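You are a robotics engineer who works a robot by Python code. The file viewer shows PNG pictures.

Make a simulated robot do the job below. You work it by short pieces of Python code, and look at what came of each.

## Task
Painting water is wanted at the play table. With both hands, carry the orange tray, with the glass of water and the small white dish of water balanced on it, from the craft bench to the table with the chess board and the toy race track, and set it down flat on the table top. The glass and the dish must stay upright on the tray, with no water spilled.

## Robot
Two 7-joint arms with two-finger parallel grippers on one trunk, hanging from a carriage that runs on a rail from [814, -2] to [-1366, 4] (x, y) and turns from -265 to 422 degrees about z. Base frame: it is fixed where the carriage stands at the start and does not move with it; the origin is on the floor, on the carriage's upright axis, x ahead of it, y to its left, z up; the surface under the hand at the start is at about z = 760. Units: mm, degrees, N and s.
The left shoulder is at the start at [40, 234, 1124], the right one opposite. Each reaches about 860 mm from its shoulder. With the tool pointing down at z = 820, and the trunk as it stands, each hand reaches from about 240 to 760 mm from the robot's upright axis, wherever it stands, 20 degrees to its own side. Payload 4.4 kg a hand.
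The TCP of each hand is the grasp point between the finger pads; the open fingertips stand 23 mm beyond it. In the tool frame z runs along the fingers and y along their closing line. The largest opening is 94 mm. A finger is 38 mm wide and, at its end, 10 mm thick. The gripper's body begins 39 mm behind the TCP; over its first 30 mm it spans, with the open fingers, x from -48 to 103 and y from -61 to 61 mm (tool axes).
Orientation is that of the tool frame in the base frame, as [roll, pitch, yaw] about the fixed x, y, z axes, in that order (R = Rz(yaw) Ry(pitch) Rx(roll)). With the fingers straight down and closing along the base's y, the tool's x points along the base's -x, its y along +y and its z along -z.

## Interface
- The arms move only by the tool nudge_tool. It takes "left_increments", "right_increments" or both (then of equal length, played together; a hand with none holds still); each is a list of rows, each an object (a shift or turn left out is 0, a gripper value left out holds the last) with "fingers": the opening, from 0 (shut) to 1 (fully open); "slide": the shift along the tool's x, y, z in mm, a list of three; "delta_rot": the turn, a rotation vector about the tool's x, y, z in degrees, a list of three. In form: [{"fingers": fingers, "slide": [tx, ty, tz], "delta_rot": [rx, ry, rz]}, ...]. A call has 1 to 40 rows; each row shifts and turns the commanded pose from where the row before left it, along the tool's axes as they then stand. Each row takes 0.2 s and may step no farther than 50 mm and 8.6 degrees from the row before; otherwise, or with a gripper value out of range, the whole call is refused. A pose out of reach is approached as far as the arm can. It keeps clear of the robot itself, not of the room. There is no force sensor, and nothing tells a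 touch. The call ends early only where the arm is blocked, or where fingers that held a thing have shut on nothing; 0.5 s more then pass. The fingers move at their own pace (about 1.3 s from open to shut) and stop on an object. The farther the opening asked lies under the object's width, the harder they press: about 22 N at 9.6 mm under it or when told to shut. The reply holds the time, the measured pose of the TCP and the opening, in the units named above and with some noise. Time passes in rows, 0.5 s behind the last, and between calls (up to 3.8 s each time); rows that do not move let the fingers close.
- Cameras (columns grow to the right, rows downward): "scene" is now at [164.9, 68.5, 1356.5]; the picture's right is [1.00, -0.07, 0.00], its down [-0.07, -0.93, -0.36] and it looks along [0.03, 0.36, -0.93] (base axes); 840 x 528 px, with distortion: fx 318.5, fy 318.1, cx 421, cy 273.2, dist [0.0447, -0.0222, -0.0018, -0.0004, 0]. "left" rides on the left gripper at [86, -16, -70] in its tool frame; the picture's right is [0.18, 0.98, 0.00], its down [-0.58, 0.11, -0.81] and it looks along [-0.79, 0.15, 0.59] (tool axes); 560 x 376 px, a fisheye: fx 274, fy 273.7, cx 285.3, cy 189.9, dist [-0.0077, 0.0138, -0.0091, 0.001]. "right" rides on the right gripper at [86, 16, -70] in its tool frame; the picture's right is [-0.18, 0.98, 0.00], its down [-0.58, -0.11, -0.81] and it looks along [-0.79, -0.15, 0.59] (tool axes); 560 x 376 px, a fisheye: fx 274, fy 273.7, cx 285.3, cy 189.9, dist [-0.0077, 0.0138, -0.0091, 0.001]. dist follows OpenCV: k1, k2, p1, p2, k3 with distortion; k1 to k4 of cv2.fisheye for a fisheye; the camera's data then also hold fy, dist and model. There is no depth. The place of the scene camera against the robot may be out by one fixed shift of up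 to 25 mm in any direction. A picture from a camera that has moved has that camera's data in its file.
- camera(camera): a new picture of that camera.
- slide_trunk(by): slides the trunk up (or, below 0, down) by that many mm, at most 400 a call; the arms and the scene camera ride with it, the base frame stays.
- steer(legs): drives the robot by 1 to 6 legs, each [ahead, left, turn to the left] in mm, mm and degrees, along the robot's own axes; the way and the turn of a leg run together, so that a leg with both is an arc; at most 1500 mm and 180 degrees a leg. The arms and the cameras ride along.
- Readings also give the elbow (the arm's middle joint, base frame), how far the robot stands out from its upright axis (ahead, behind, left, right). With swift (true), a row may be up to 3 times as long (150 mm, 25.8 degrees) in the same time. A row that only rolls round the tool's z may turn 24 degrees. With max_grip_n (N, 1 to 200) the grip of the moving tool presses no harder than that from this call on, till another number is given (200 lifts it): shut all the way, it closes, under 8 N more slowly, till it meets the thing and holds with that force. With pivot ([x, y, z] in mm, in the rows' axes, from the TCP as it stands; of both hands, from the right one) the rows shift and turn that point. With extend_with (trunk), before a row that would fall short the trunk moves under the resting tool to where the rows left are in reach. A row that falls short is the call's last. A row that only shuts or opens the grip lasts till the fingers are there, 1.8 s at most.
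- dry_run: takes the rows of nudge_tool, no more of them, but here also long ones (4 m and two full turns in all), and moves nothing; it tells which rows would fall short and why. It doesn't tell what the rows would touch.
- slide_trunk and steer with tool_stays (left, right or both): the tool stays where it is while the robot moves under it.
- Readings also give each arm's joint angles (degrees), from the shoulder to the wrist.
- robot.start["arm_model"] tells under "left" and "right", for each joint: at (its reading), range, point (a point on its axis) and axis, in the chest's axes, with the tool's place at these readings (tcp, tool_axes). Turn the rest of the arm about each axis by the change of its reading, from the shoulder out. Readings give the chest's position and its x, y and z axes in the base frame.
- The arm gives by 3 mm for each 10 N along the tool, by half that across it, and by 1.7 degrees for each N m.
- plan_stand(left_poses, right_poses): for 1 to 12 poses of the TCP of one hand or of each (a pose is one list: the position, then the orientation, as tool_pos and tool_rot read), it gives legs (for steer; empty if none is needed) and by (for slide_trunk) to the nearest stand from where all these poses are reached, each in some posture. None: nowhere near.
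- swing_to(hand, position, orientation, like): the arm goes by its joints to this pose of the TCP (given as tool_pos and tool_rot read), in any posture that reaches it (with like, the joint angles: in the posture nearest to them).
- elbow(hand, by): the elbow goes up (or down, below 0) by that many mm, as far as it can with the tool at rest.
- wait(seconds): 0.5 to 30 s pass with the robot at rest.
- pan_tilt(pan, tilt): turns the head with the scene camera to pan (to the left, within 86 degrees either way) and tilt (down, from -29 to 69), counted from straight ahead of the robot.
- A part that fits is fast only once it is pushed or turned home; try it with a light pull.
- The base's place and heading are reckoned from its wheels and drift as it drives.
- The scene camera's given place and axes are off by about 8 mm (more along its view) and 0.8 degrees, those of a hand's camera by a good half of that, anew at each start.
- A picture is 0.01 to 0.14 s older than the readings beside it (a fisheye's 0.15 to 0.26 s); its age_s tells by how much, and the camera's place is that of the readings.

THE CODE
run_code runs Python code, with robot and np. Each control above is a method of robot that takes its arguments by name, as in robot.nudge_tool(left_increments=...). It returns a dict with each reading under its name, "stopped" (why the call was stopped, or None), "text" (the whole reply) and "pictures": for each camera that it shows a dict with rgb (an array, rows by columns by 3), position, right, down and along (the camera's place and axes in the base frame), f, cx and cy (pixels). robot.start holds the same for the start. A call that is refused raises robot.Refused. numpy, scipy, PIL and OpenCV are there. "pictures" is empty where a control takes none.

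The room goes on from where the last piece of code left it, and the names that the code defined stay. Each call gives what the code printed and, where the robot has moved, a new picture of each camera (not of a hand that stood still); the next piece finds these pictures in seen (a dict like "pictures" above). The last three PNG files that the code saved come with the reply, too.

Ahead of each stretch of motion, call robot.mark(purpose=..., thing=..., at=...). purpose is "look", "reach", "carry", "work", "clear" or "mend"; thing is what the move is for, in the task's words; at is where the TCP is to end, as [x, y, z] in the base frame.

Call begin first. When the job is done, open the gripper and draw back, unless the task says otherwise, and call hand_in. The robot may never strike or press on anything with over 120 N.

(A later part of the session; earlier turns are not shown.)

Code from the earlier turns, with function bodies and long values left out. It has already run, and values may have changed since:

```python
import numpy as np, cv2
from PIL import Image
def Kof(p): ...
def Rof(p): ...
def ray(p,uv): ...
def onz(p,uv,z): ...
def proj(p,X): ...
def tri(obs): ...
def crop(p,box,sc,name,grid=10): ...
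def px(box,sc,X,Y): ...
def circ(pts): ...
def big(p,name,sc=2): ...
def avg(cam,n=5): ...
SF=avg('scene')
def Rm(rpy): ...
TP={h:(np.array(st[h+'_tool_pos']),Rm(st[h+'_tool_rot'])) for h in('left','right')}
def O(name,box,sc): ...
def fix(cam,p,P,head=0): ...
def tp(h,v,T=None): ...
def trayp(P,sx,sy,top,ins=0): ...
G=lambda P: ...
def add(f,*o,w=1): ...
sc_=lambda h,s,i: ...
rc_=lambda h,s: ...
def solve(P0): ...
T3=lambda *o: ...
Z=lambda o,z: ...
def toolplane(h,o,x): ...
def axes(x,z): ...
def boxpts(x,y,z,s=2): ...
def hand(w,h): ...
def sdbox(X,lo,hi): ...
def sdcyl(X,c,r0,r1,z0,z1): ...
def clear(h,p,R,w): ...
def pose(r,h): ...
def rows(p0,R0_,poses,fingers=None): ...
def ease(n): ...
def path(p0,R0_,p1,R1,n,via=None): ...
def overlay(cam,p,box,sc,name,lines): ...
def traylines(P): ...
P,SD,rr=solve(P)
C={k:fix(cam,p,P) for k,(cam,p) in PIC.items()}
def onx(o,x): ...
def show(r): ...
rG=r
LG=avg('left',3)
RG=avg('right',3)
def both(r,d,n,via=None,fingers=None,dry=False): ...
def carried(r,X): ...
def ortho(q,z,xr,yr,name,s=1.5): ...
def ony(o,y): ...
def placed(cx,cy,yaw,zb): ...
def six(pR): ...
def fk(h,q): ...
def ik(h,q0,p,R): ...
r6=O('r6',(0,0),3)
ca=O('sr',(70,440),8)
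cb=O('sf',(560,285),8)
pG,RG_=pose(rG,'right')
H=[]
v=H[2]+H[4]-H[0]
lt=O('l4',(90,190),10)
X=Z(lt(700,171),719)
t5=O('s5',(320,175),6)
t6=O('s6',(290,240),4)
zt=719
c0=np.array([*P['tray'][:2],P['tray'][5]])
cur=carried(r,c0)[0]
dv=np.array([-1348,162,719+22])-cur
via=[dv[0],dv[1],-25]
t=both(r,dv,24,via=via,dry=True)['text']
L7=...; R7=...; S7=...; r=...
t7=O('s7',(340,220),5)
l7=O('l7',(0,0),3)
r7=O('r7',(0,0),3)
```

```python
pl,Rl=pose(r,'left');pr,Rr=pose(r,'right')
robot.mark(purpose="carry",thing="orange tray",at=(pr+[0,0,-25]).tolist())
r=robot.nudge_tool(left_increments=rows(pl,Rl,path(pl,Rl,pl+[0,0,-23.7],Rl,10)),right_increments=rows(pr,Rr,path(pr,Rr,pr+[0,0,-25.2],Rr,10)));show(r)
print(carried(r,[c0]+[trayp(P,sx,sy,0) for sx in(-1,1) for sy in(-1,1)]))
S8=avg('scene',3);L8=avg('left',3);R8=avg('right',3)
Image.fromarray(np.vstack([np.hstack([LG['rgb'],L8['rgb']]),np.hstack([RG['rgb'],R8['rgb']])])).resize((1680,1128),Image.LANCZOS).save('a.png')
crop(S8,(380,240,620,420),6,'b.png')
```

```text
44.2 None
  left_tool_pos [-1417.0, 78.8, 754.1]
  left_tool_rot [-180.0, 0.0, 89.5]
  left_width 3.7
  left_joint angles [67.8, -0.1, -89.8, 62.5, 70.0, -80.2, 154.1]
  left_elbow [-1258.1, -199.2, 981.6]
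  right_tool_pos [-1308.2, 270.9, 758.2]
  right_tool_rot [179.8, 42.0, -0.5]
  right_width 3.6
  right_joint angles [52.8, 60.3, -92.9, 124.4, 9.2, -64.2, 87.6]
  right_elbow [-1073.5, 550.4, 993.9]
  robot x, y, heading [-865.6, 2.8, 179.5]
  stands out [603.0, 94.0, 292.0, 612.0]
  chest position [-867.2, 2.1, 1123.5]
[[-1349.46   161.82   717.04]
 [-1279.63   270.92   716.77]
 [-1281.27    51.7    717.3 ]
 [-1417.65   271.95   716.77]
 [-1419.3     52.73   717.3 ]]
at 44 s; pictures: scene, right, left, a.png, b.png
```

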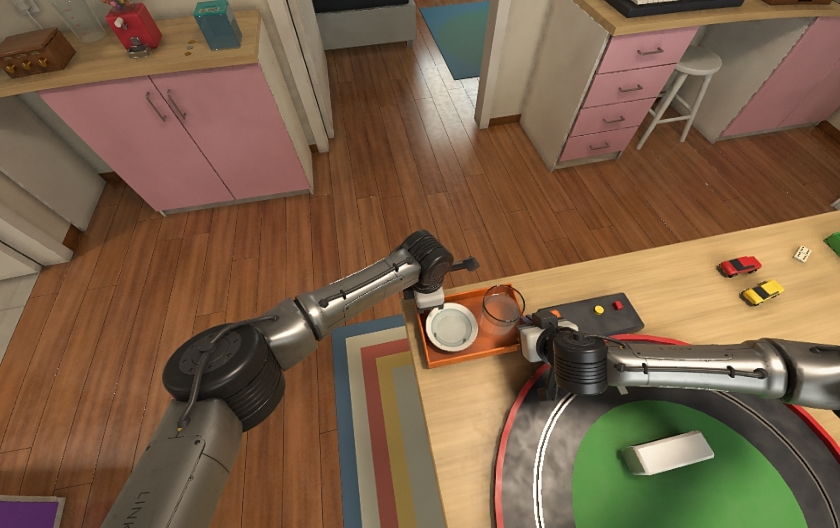

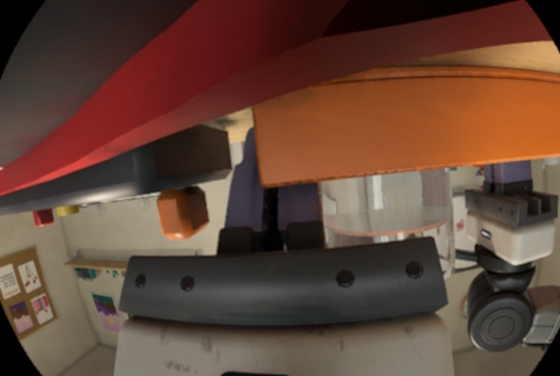

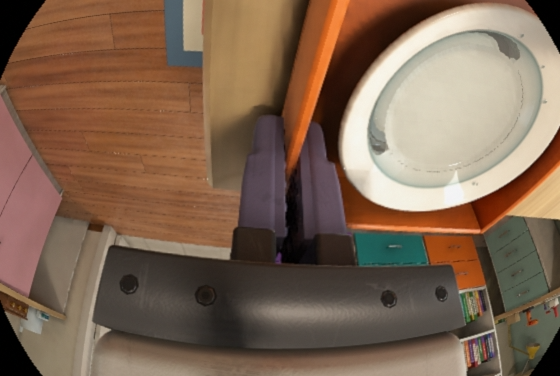

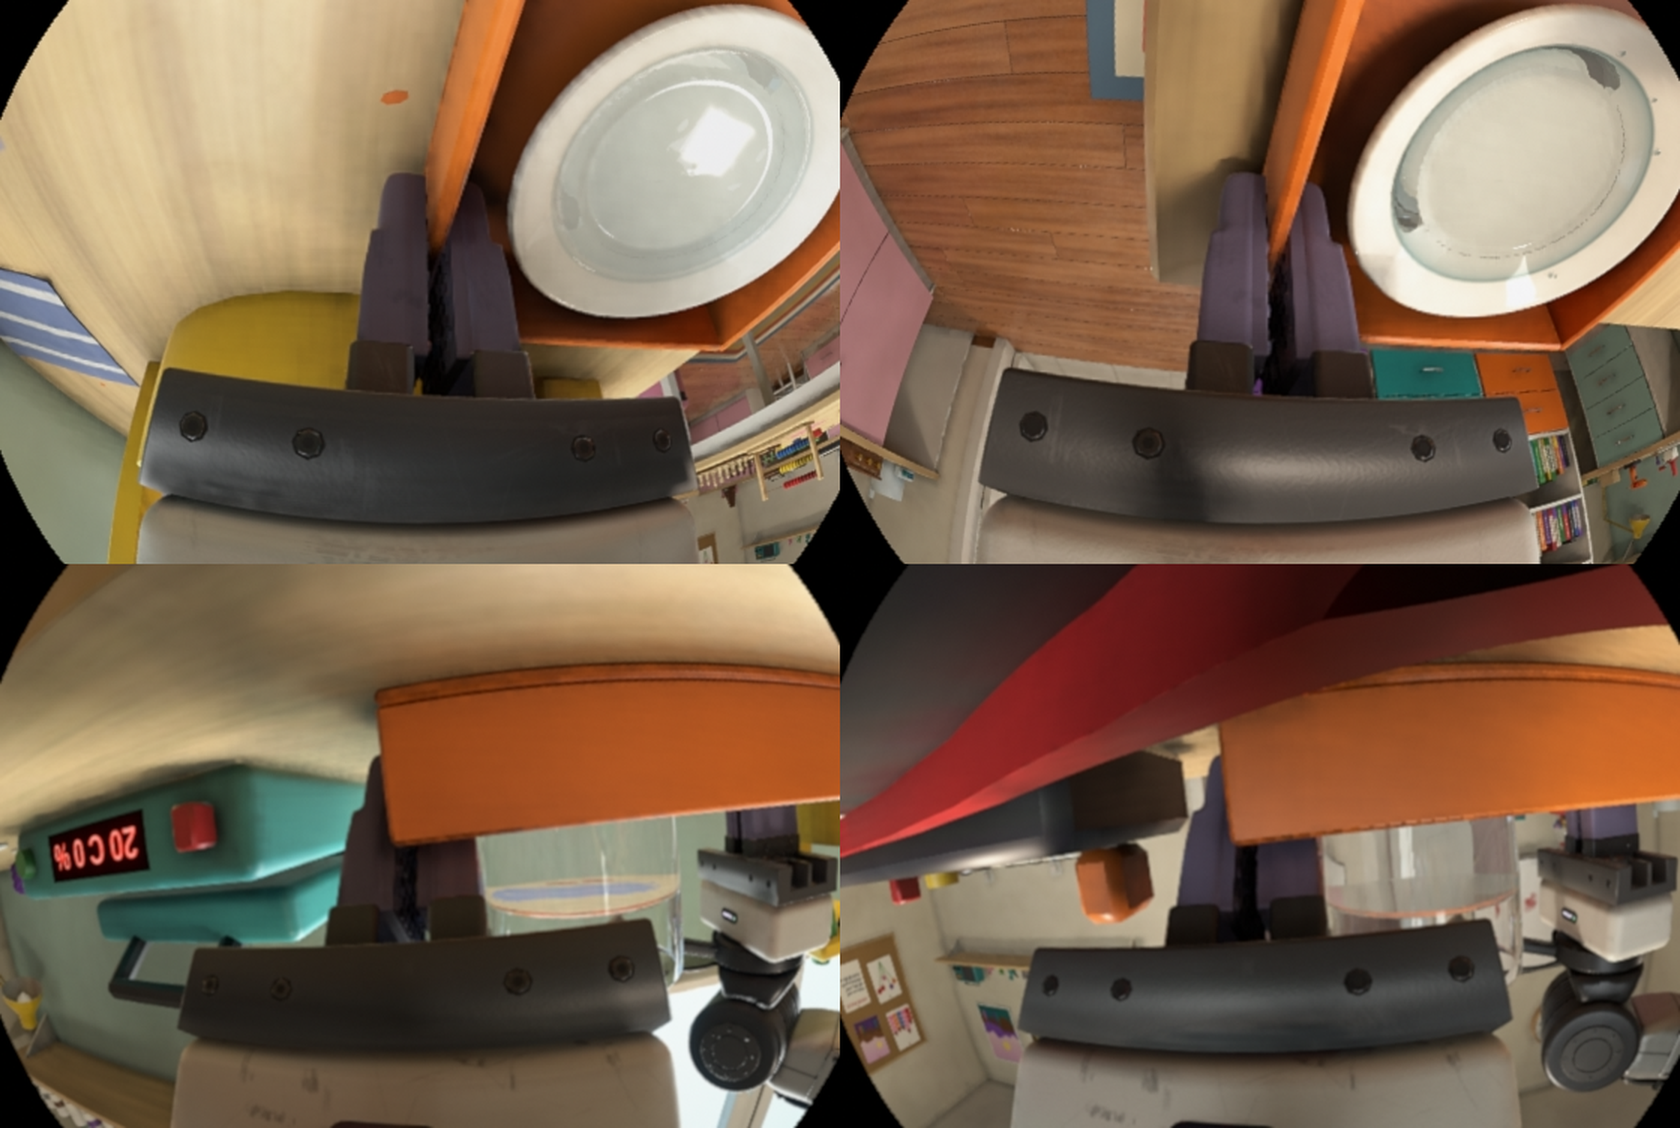

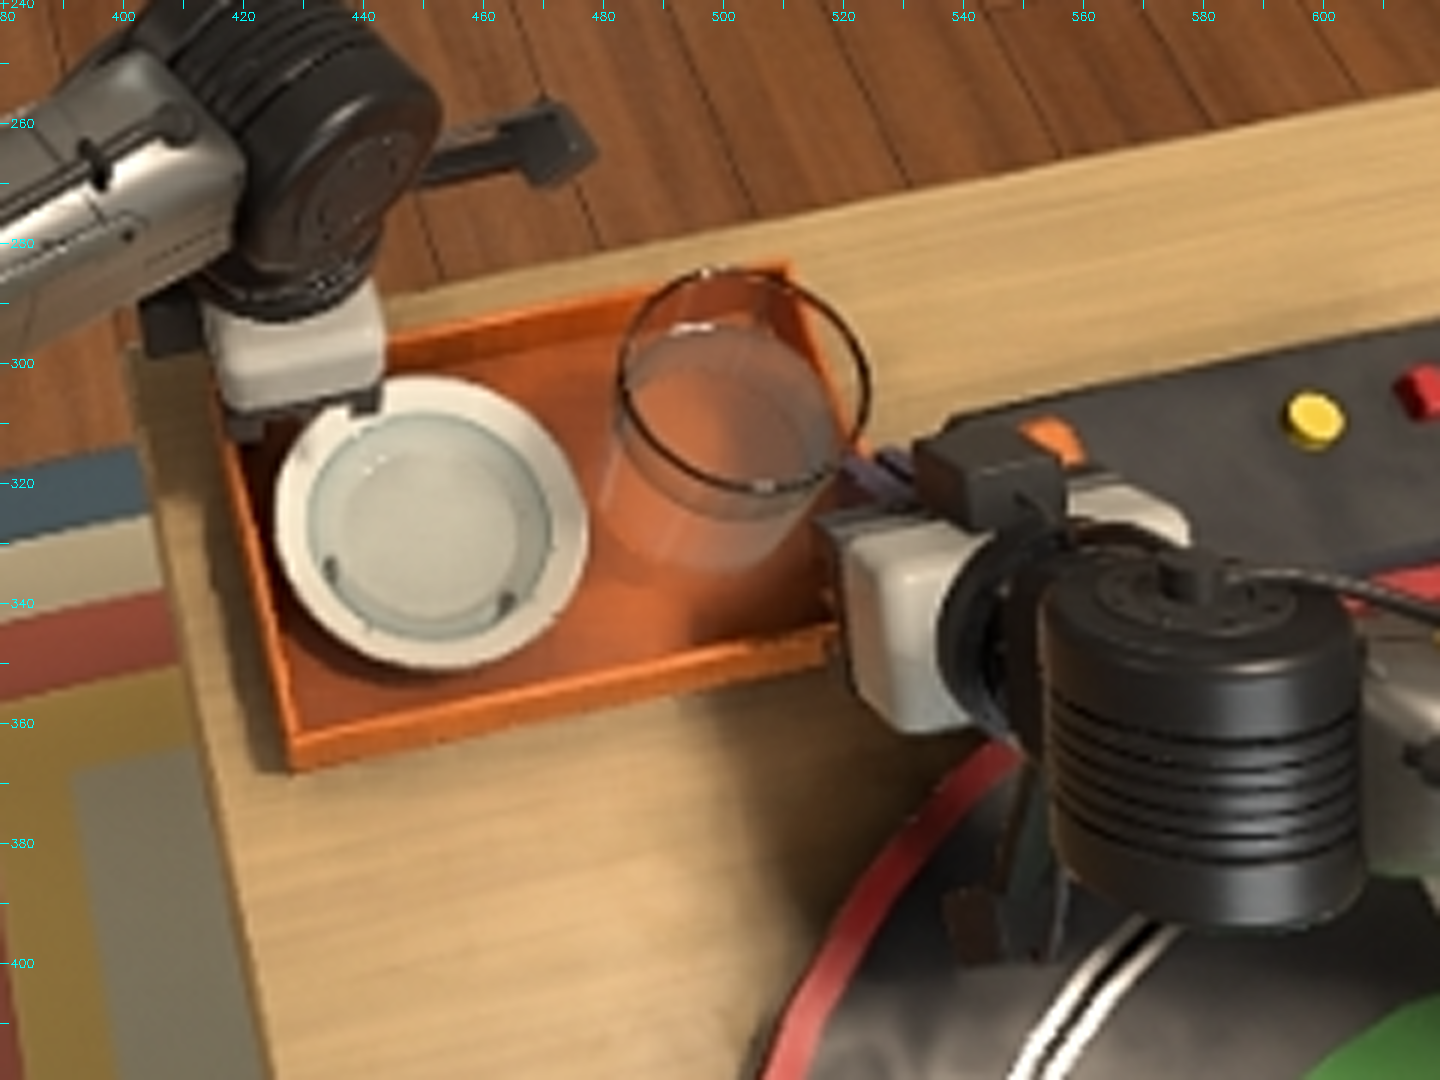

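```python
C['s8']=fix('scene',S8,P);C['l8']=fix('left',L8,P);C['r8']=fix('right',R8,P)
A=crop(L7,(195,140,255,205),10,'a.png');B=crop(L8,(195,140,255,205),10,'a.png');Image.fromarray(np.hstack([A,B])).save('a.png')
A=crop(R7,(130,30,270,200),5,'b.png');B=crop(R8,(130,80,270,250),5,'b.png');Image.fromarray(np.hstack([A,B])).save('b.png')
A=crop(RG,(340,35,560,100),7,'c.png');B=crop(R8,(340,35,560,100),7,'c.png');Image.fromarray(np.vstack([A,B])).save('c.png')
```

```text
at 44 s; pictures: a.png, b.png, c.png
```

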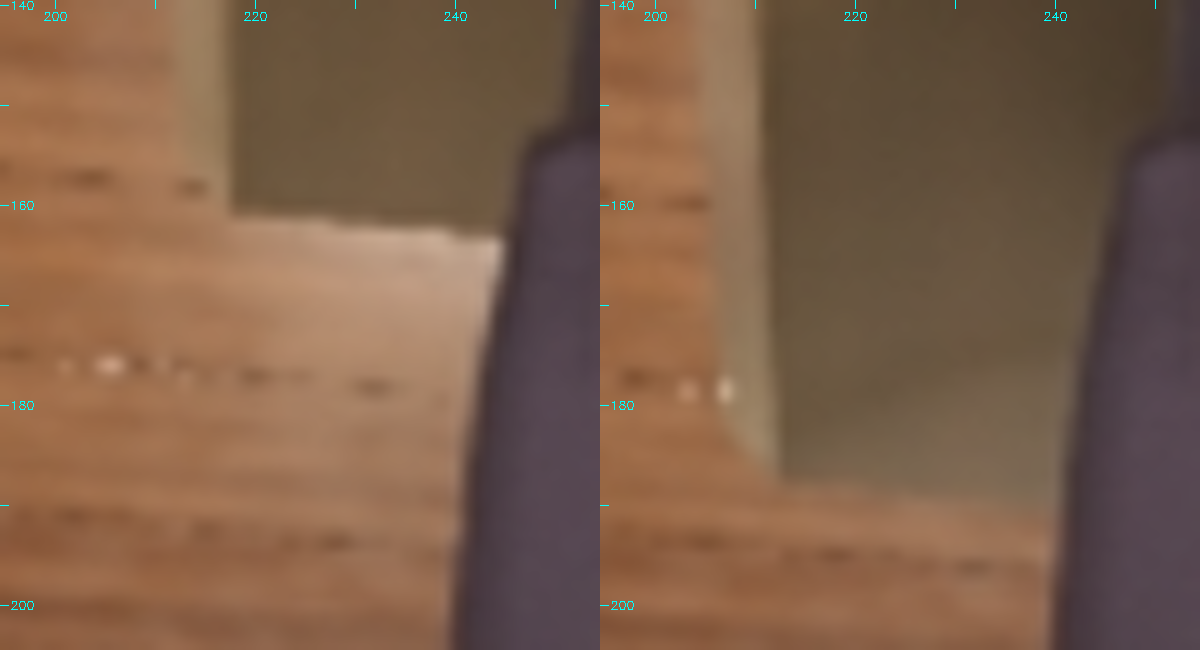

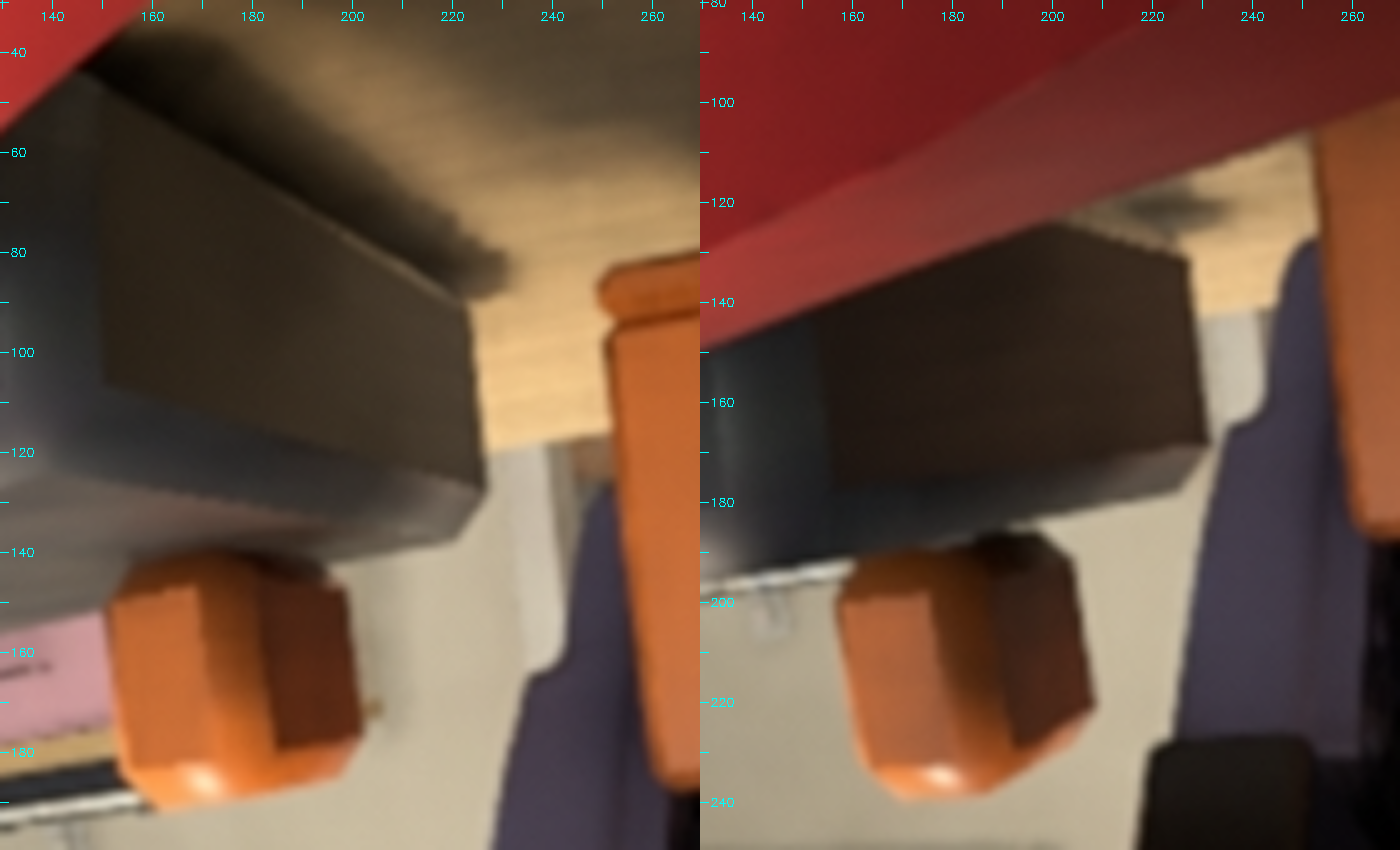

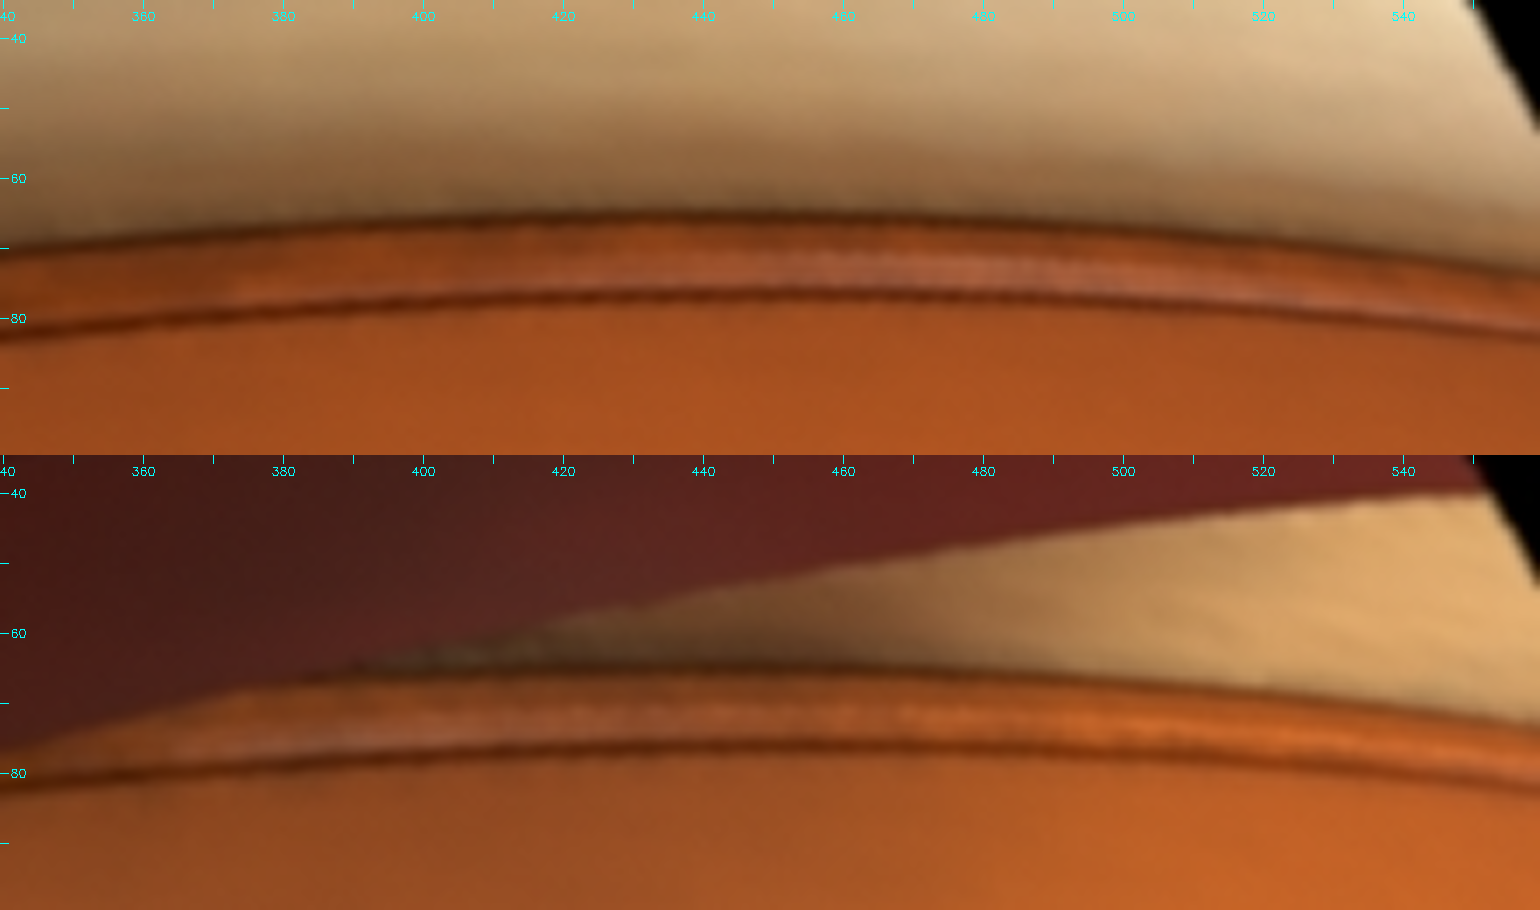

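```python
u7=O('l7',(195,140),10);u8=O('l8',(195,140),10);v7=O('r7',(130,30),5);v8=O('r8',(130,80),5)
print('corner',T3(u7(230,214),u8(180,477)),T3(u7(230,214),u8(180,477),t7(303,382)))
print('box foot',T3(v7(470,312),v8(487,262)))
print('far edge z',onx(v7(550,441),-1454),onx(v8(535,313),-1454))
print('left cam z',C['l8']['position'],ony(u8(180,477),24.4))
# rotation check from far features
for nm,A,B,box in(('l',L7,L8,(0,200,110,330)),('r',R7,R8,(0,235,115,330))):
    g=lambda p:cv2.cvtColor(p['rgb'],cv2.COLOR_RGB2GRAY)
    m=np.zeros(g(A).shape,np.uint8);m[box[1]:box[3],box[0]+15:box[2]-20]=255
    p0=cv2.goodFeaturesToTrack(g(A),12,.02,6,mask=m);p1,ok,_=cv2.calcOpticalFlowPyrLK(g(A),g(B),p0,None,winSize=(11,11))
    for a_,b_ in zip(p0[:,0],p1[:,0]):
        d0=ray(C[nm+'7'],a_);d1=ray(C[nm+'8'],b_);print(nm,a_,np.degrees(np.arcsin(d0[2])).round(1),np.degrees(np.arcsin(d1[2])-np.arcsin(d0[2])).round(2))
```

```text
corner (array([-1455.3 ,    12.59,   706.86]), [array([0.1, 0. ]), array([-0.2, -0. ])]) (array([-1453.86,    24.62,   716.69]), [array([-0.1, -0.9]), array([-0.9,  1.4]), array([0.1, 0.3])])
box foot (array([-1340.12,   302.54,   724.61]), [array([ 0.5, -0. ]), array([-0.5,  0. ])])
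far edge z [-1454.     329.91   718.73] [-1454.     334.95   718.91]
left cam z [-1433.53   162.6    815.  ] [-1453.48    24.4    715.38]
l [ 27. 316.] 0.1 0.66
l [ 89. 228.] -20.4 0.53
l [ 29. 294.] -3.9 0.68
l [ 49. 316.] -1.5 0.58
l [ 22. 329.] 2.8 0.54
l [ 43. 313.] -1.6 0.58
l [ 30. 305.] -2.1 0.66
l [ 21. 303.] -1.7 0.67
l [ 37. 308.] -2.1 0.58
l [ 64. 311.] -3.4 0.56
l [ 58. 214.] -20.2 0.43
l [ 88. 220.] -21.7 0.55
r [ 28. 279.] 12.9 0.54
r [ 92. 292.] 18.4 0.47
r [ 32. 258.] 9.5 0.58
r [ 44. 291.] 15.7 0.54
r [ 76. 266.] 12.9 0.55
r [ 31. 297.] 16.1 0.54
r [ 26. 289.] 14.5 0.51
r [ 39. 320.] 20.3 0.5
r [ 45. 309.] 18.9 0.54
r [ 18. 288.] 13.9 0.54
r [ 48. 303.] 18.0 0.54
r [ 18. 263.] 9.7 0.58
at 44 s; pictures: none, as the robot has not moved
```

```python
r=both(r,[0,0,-2.5],3);show(r)
```

```text
45.0 None
  left_tool_pos [-1417.0, 78.8, 754.0]
  left_tool_rot [-180.0, 0.0, 89.5]
  left_width 3.7
  left_joint angles [67.8, 0.0, -89.7, 62.6, 69.9, -80.2, 154.1]
  left_elbow [-1258.3, -197.4, 982.2]
  right_tool_pos [-1308.2, 270.9, 758.2]
  right_tool_rot [179.8, 42.0, -0.5]
  right_width 3.6
  right_joint angles [52.7, 60.2, -92.9, 124.4, 9.2, -64.2, 87.6]
  right_elbow [-1073.5, 550.4, 993.9]
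  robot x, y, heading [-865.6, 2.8, 179.5]
  stands out [603.0, 94.0, 292.0, 612.0]
  chest position [-867.4, 2.3, 1123.6]
at 45 s; pictures: scene
```

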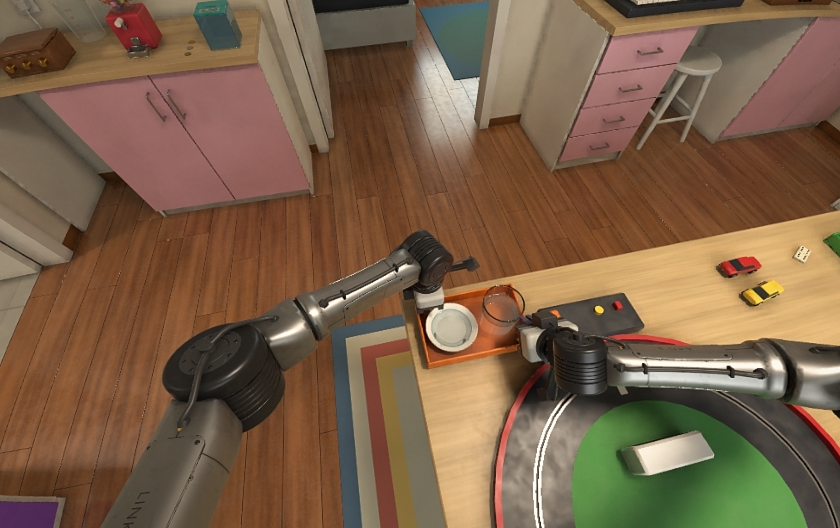

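```python
pl,Rl=pose(r,'left');pr,Rr=pose(r,'right')
eL=pl+[15,-110,185];eR=pr+[45,70,180]
PL=path(pl,Rl,eL,Rl,16);PR=path(pr,Rr,eR,Rr,16)
def out(p,R,e,n,back):
    o=[]
    for s in ease(n):
        dz=s*(e[2]-p[2]);u=max(0,(dz-45)/(e[2]-p[2]-45))**2
        b_=back*min(dz,70)/70
        o.append((p+np.array([b_+(e[0]-p[0]-back)*u,(e[1]-p[1])*u,dz]),R))
    return o
PL=out(pl,Rl,eL,18,-2);PR=out(pr,Rr,eR,18,28)
rl=rows(pl,Rl,PL);rr_=rows(pr,Rr,PR)
for rw,PP,p in((rl,PL,pl),(rr_,PR,pr)):
    for row,(q,_) in zip(rw,PP): row['fingers']=1.0 if q[2]-p[2]>115 else 10/94
t=robot.dry_run(left_increments=rl,right_increments=rr_)['text'];print(t)
if t.startswith('every row'):
    robot.mark(purpose="clear",thing="orange tray",at=eR.tolist())
    r=robot.nudge_tool(left_increments=[{'fingers':10/94},{}],right_increments=[{'fingers':10/94},{}]);show(r)
    if r['left_width']>8 and r['right_width']>8:
        r=robot.nudge_tool(left_increments=rl,right_increments=rr_);show(r)
    S9=avg('scene',4);L9=avg('left',3);crop(S9,(380,240,660,420),6,'a.png');big(L9,'b.png',3)
```

```text
every row is in reach
46.0 None
  left_tool_pos [-1417.7, 77.5, 749.9]
  left_tool_rot [-180.0, -0.4, 89.5]
  left_width 9.5
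  left_joint angles [67.4, 0.1, -89.6, 62.4, 69.9, -79.6, 153.7]
  left_elbow [-1255.4, -199.1, 981.3]
  right_tool_pos [-1308.5, 269.7, 754.3]
  right_tool_rot [179.7, 41.9, -0.6]
  right_width 9.5
  right_joint angles [52.4, 60.0, -92.9, 124.0, 8.8, -64.0, 87.8]
  right_elbow [-1074.0, 544.9, 989.5]
  robot x, y, heading [-865.7, 2.8, 179.5]
  stands out [604.0, 94.0, 292.0, 611.0]
  chest position [-867.5, 2.3, 1123.3]
50.5 None
  left_tool_pos [-1404.1, -34.8, 936.0]
  left_tool_rot [179.8, -0.3, 89.3]
  left_width 93.9
  left_joint angles [80.3, 20.2, -80.7, 91.6, 81.3, -95.9, 160.0]
  left_elbow [-1267.8, -331.4, 1069.8]
  right_tool_pos [-1266.1, 340.3, 935.8]
  right_tool_rot [179.6, 41.9, -0.6]
  right_width 93.8
  right_joint angles [67.4, 83.4, -82.2, 143.8, 36.9, -65.9, 72.2]
  right_elbow [-973.9, 608.3, 1099.3]
  robot x, y, heading [-865.7, 2.8, 179.5]
  stands out [597.0, 94.0, 404.0, 672.0]
  chest position [-867.4, 2.2, 1123.6]
at 50 s; pictures: scene, right, left, a.png, b.png
```

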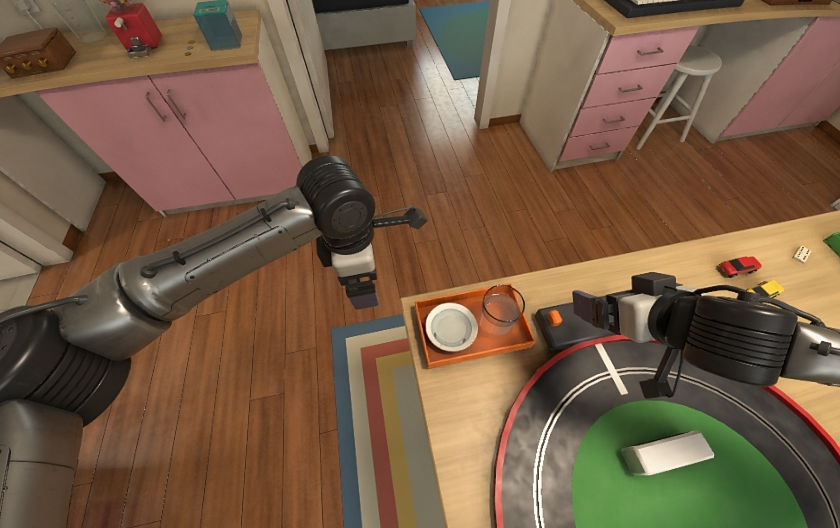

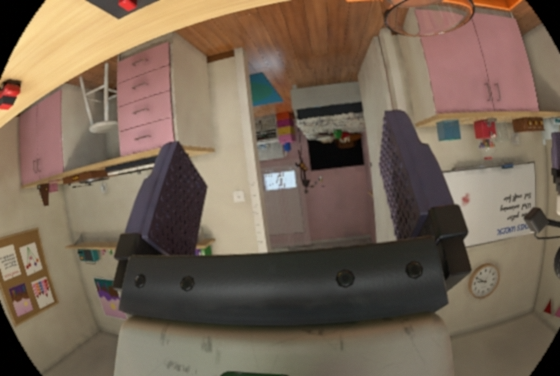

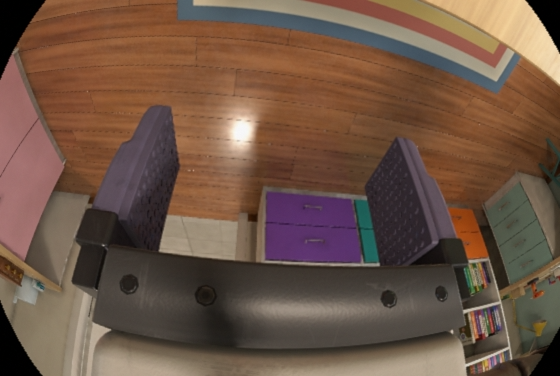

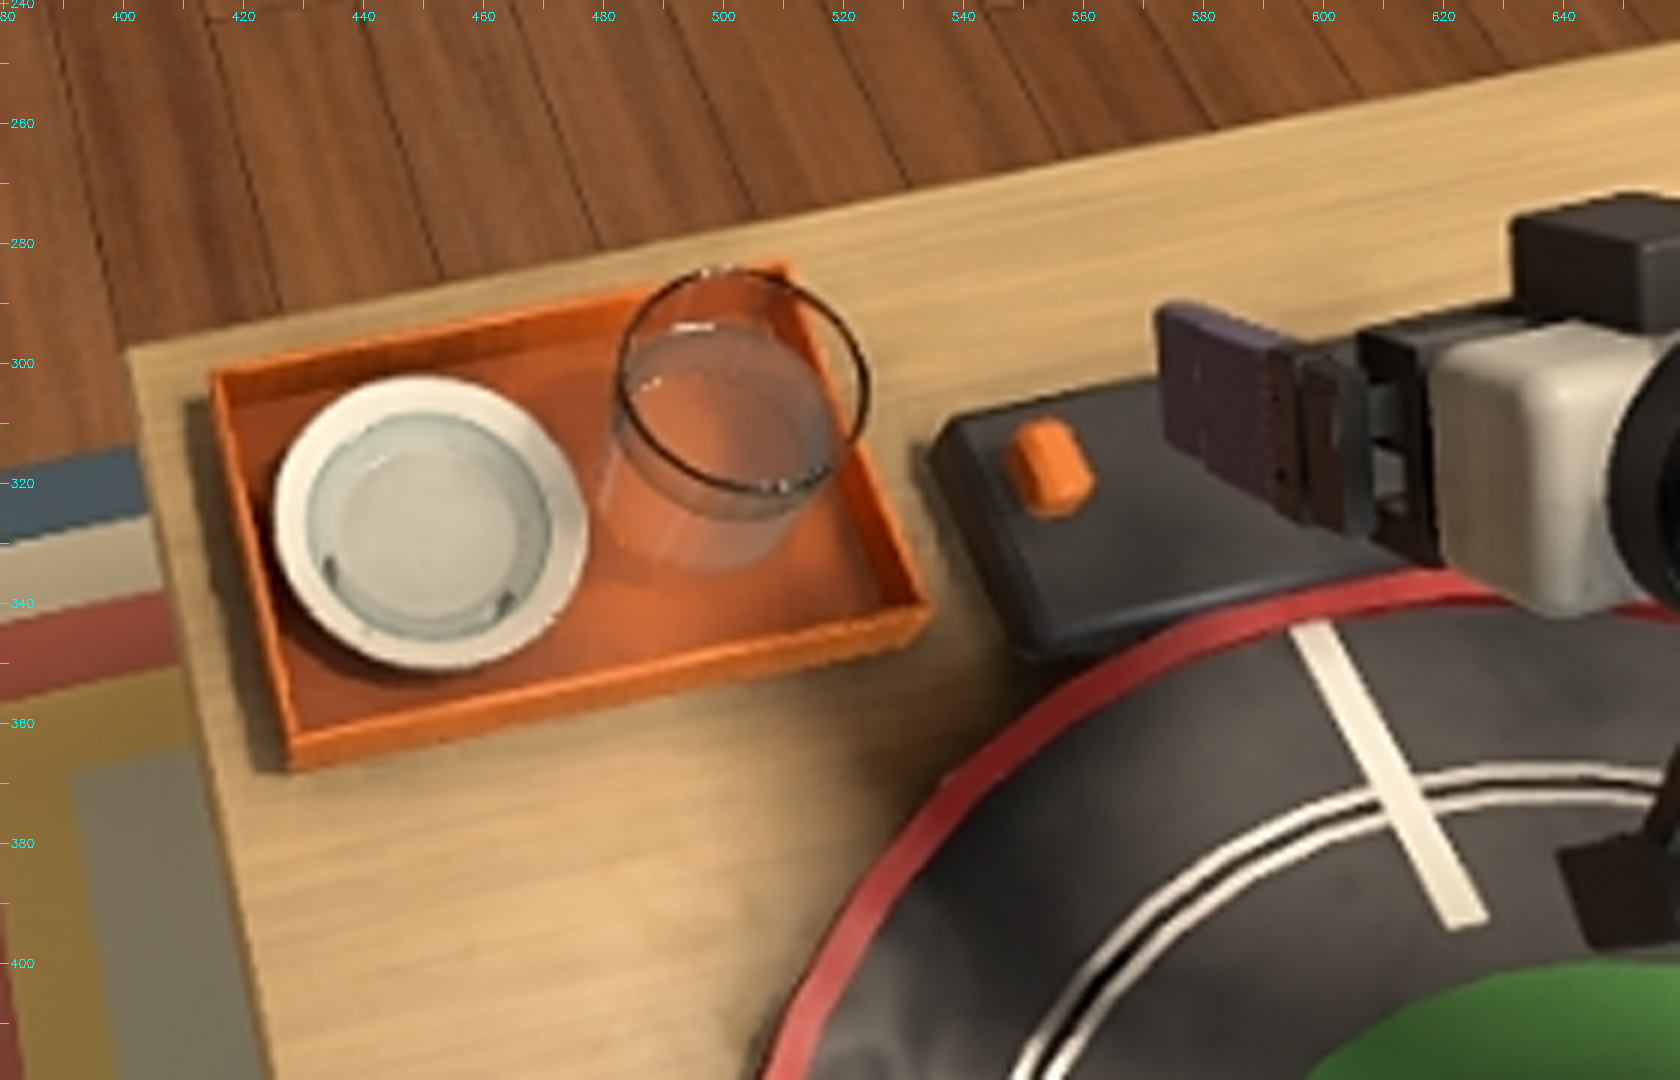

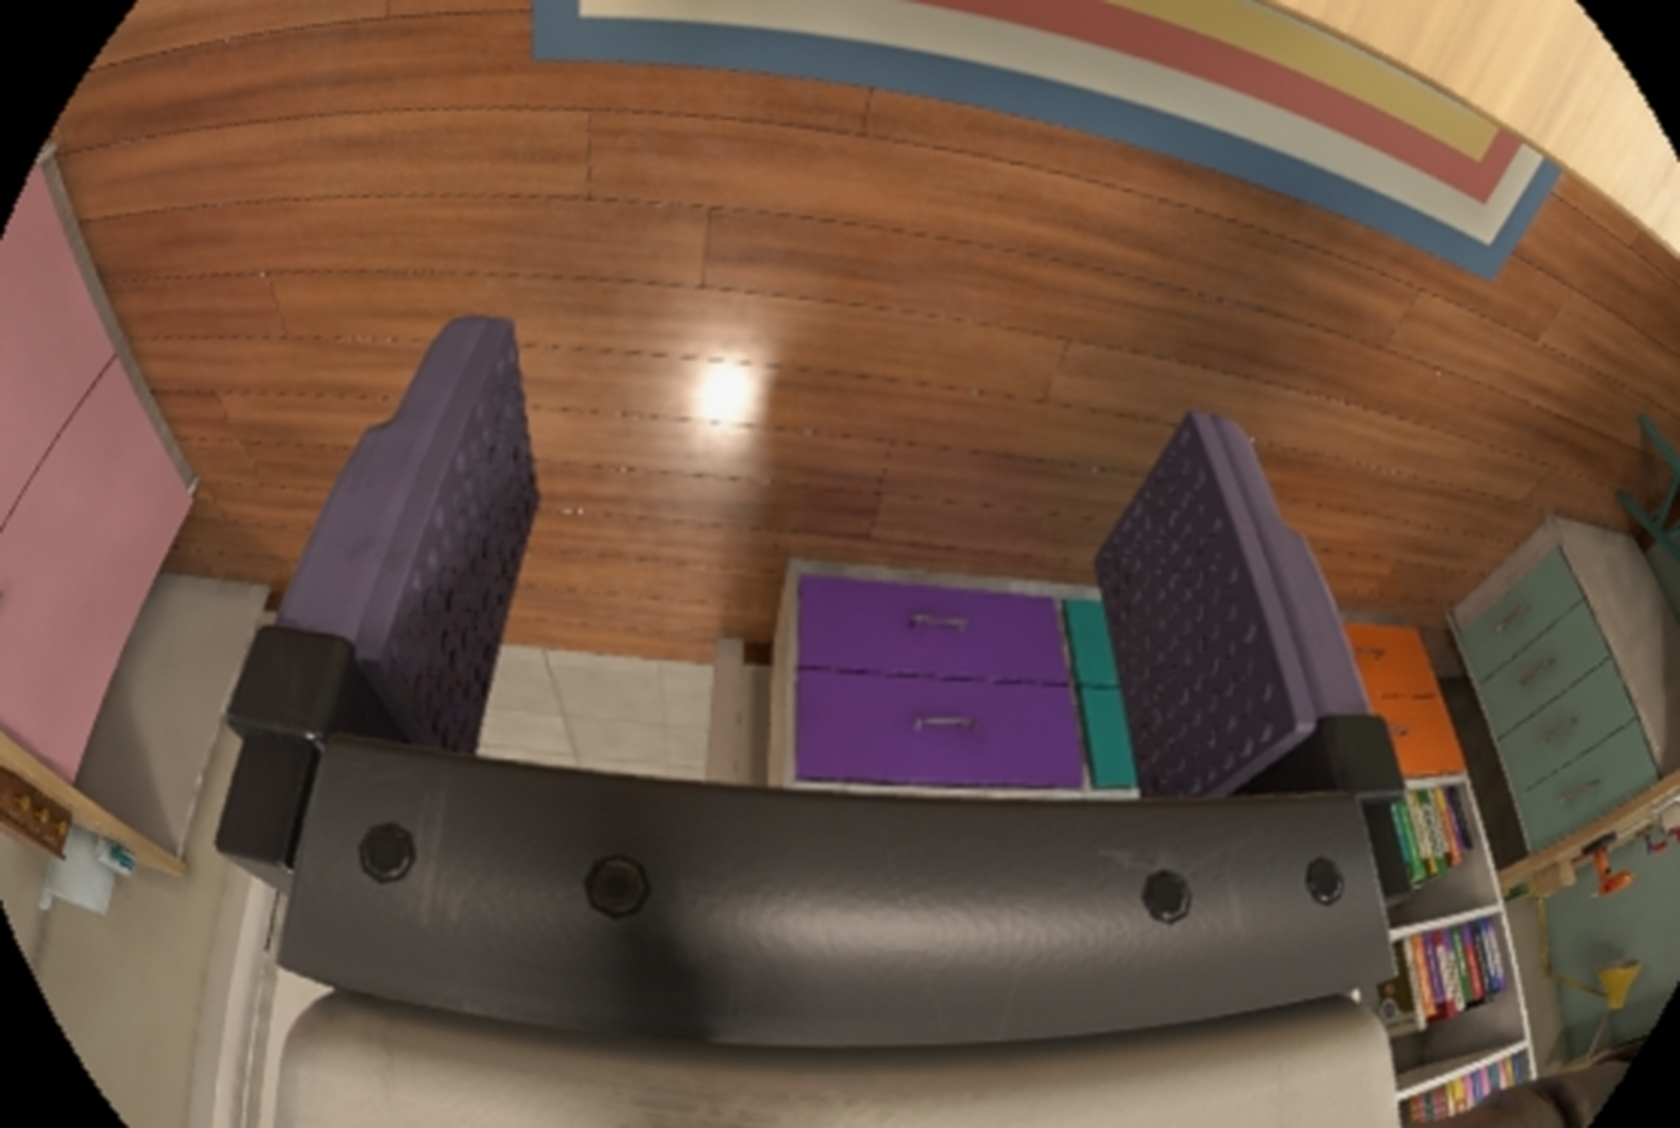

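Request:
hand_in()

```text
Handed in.
```

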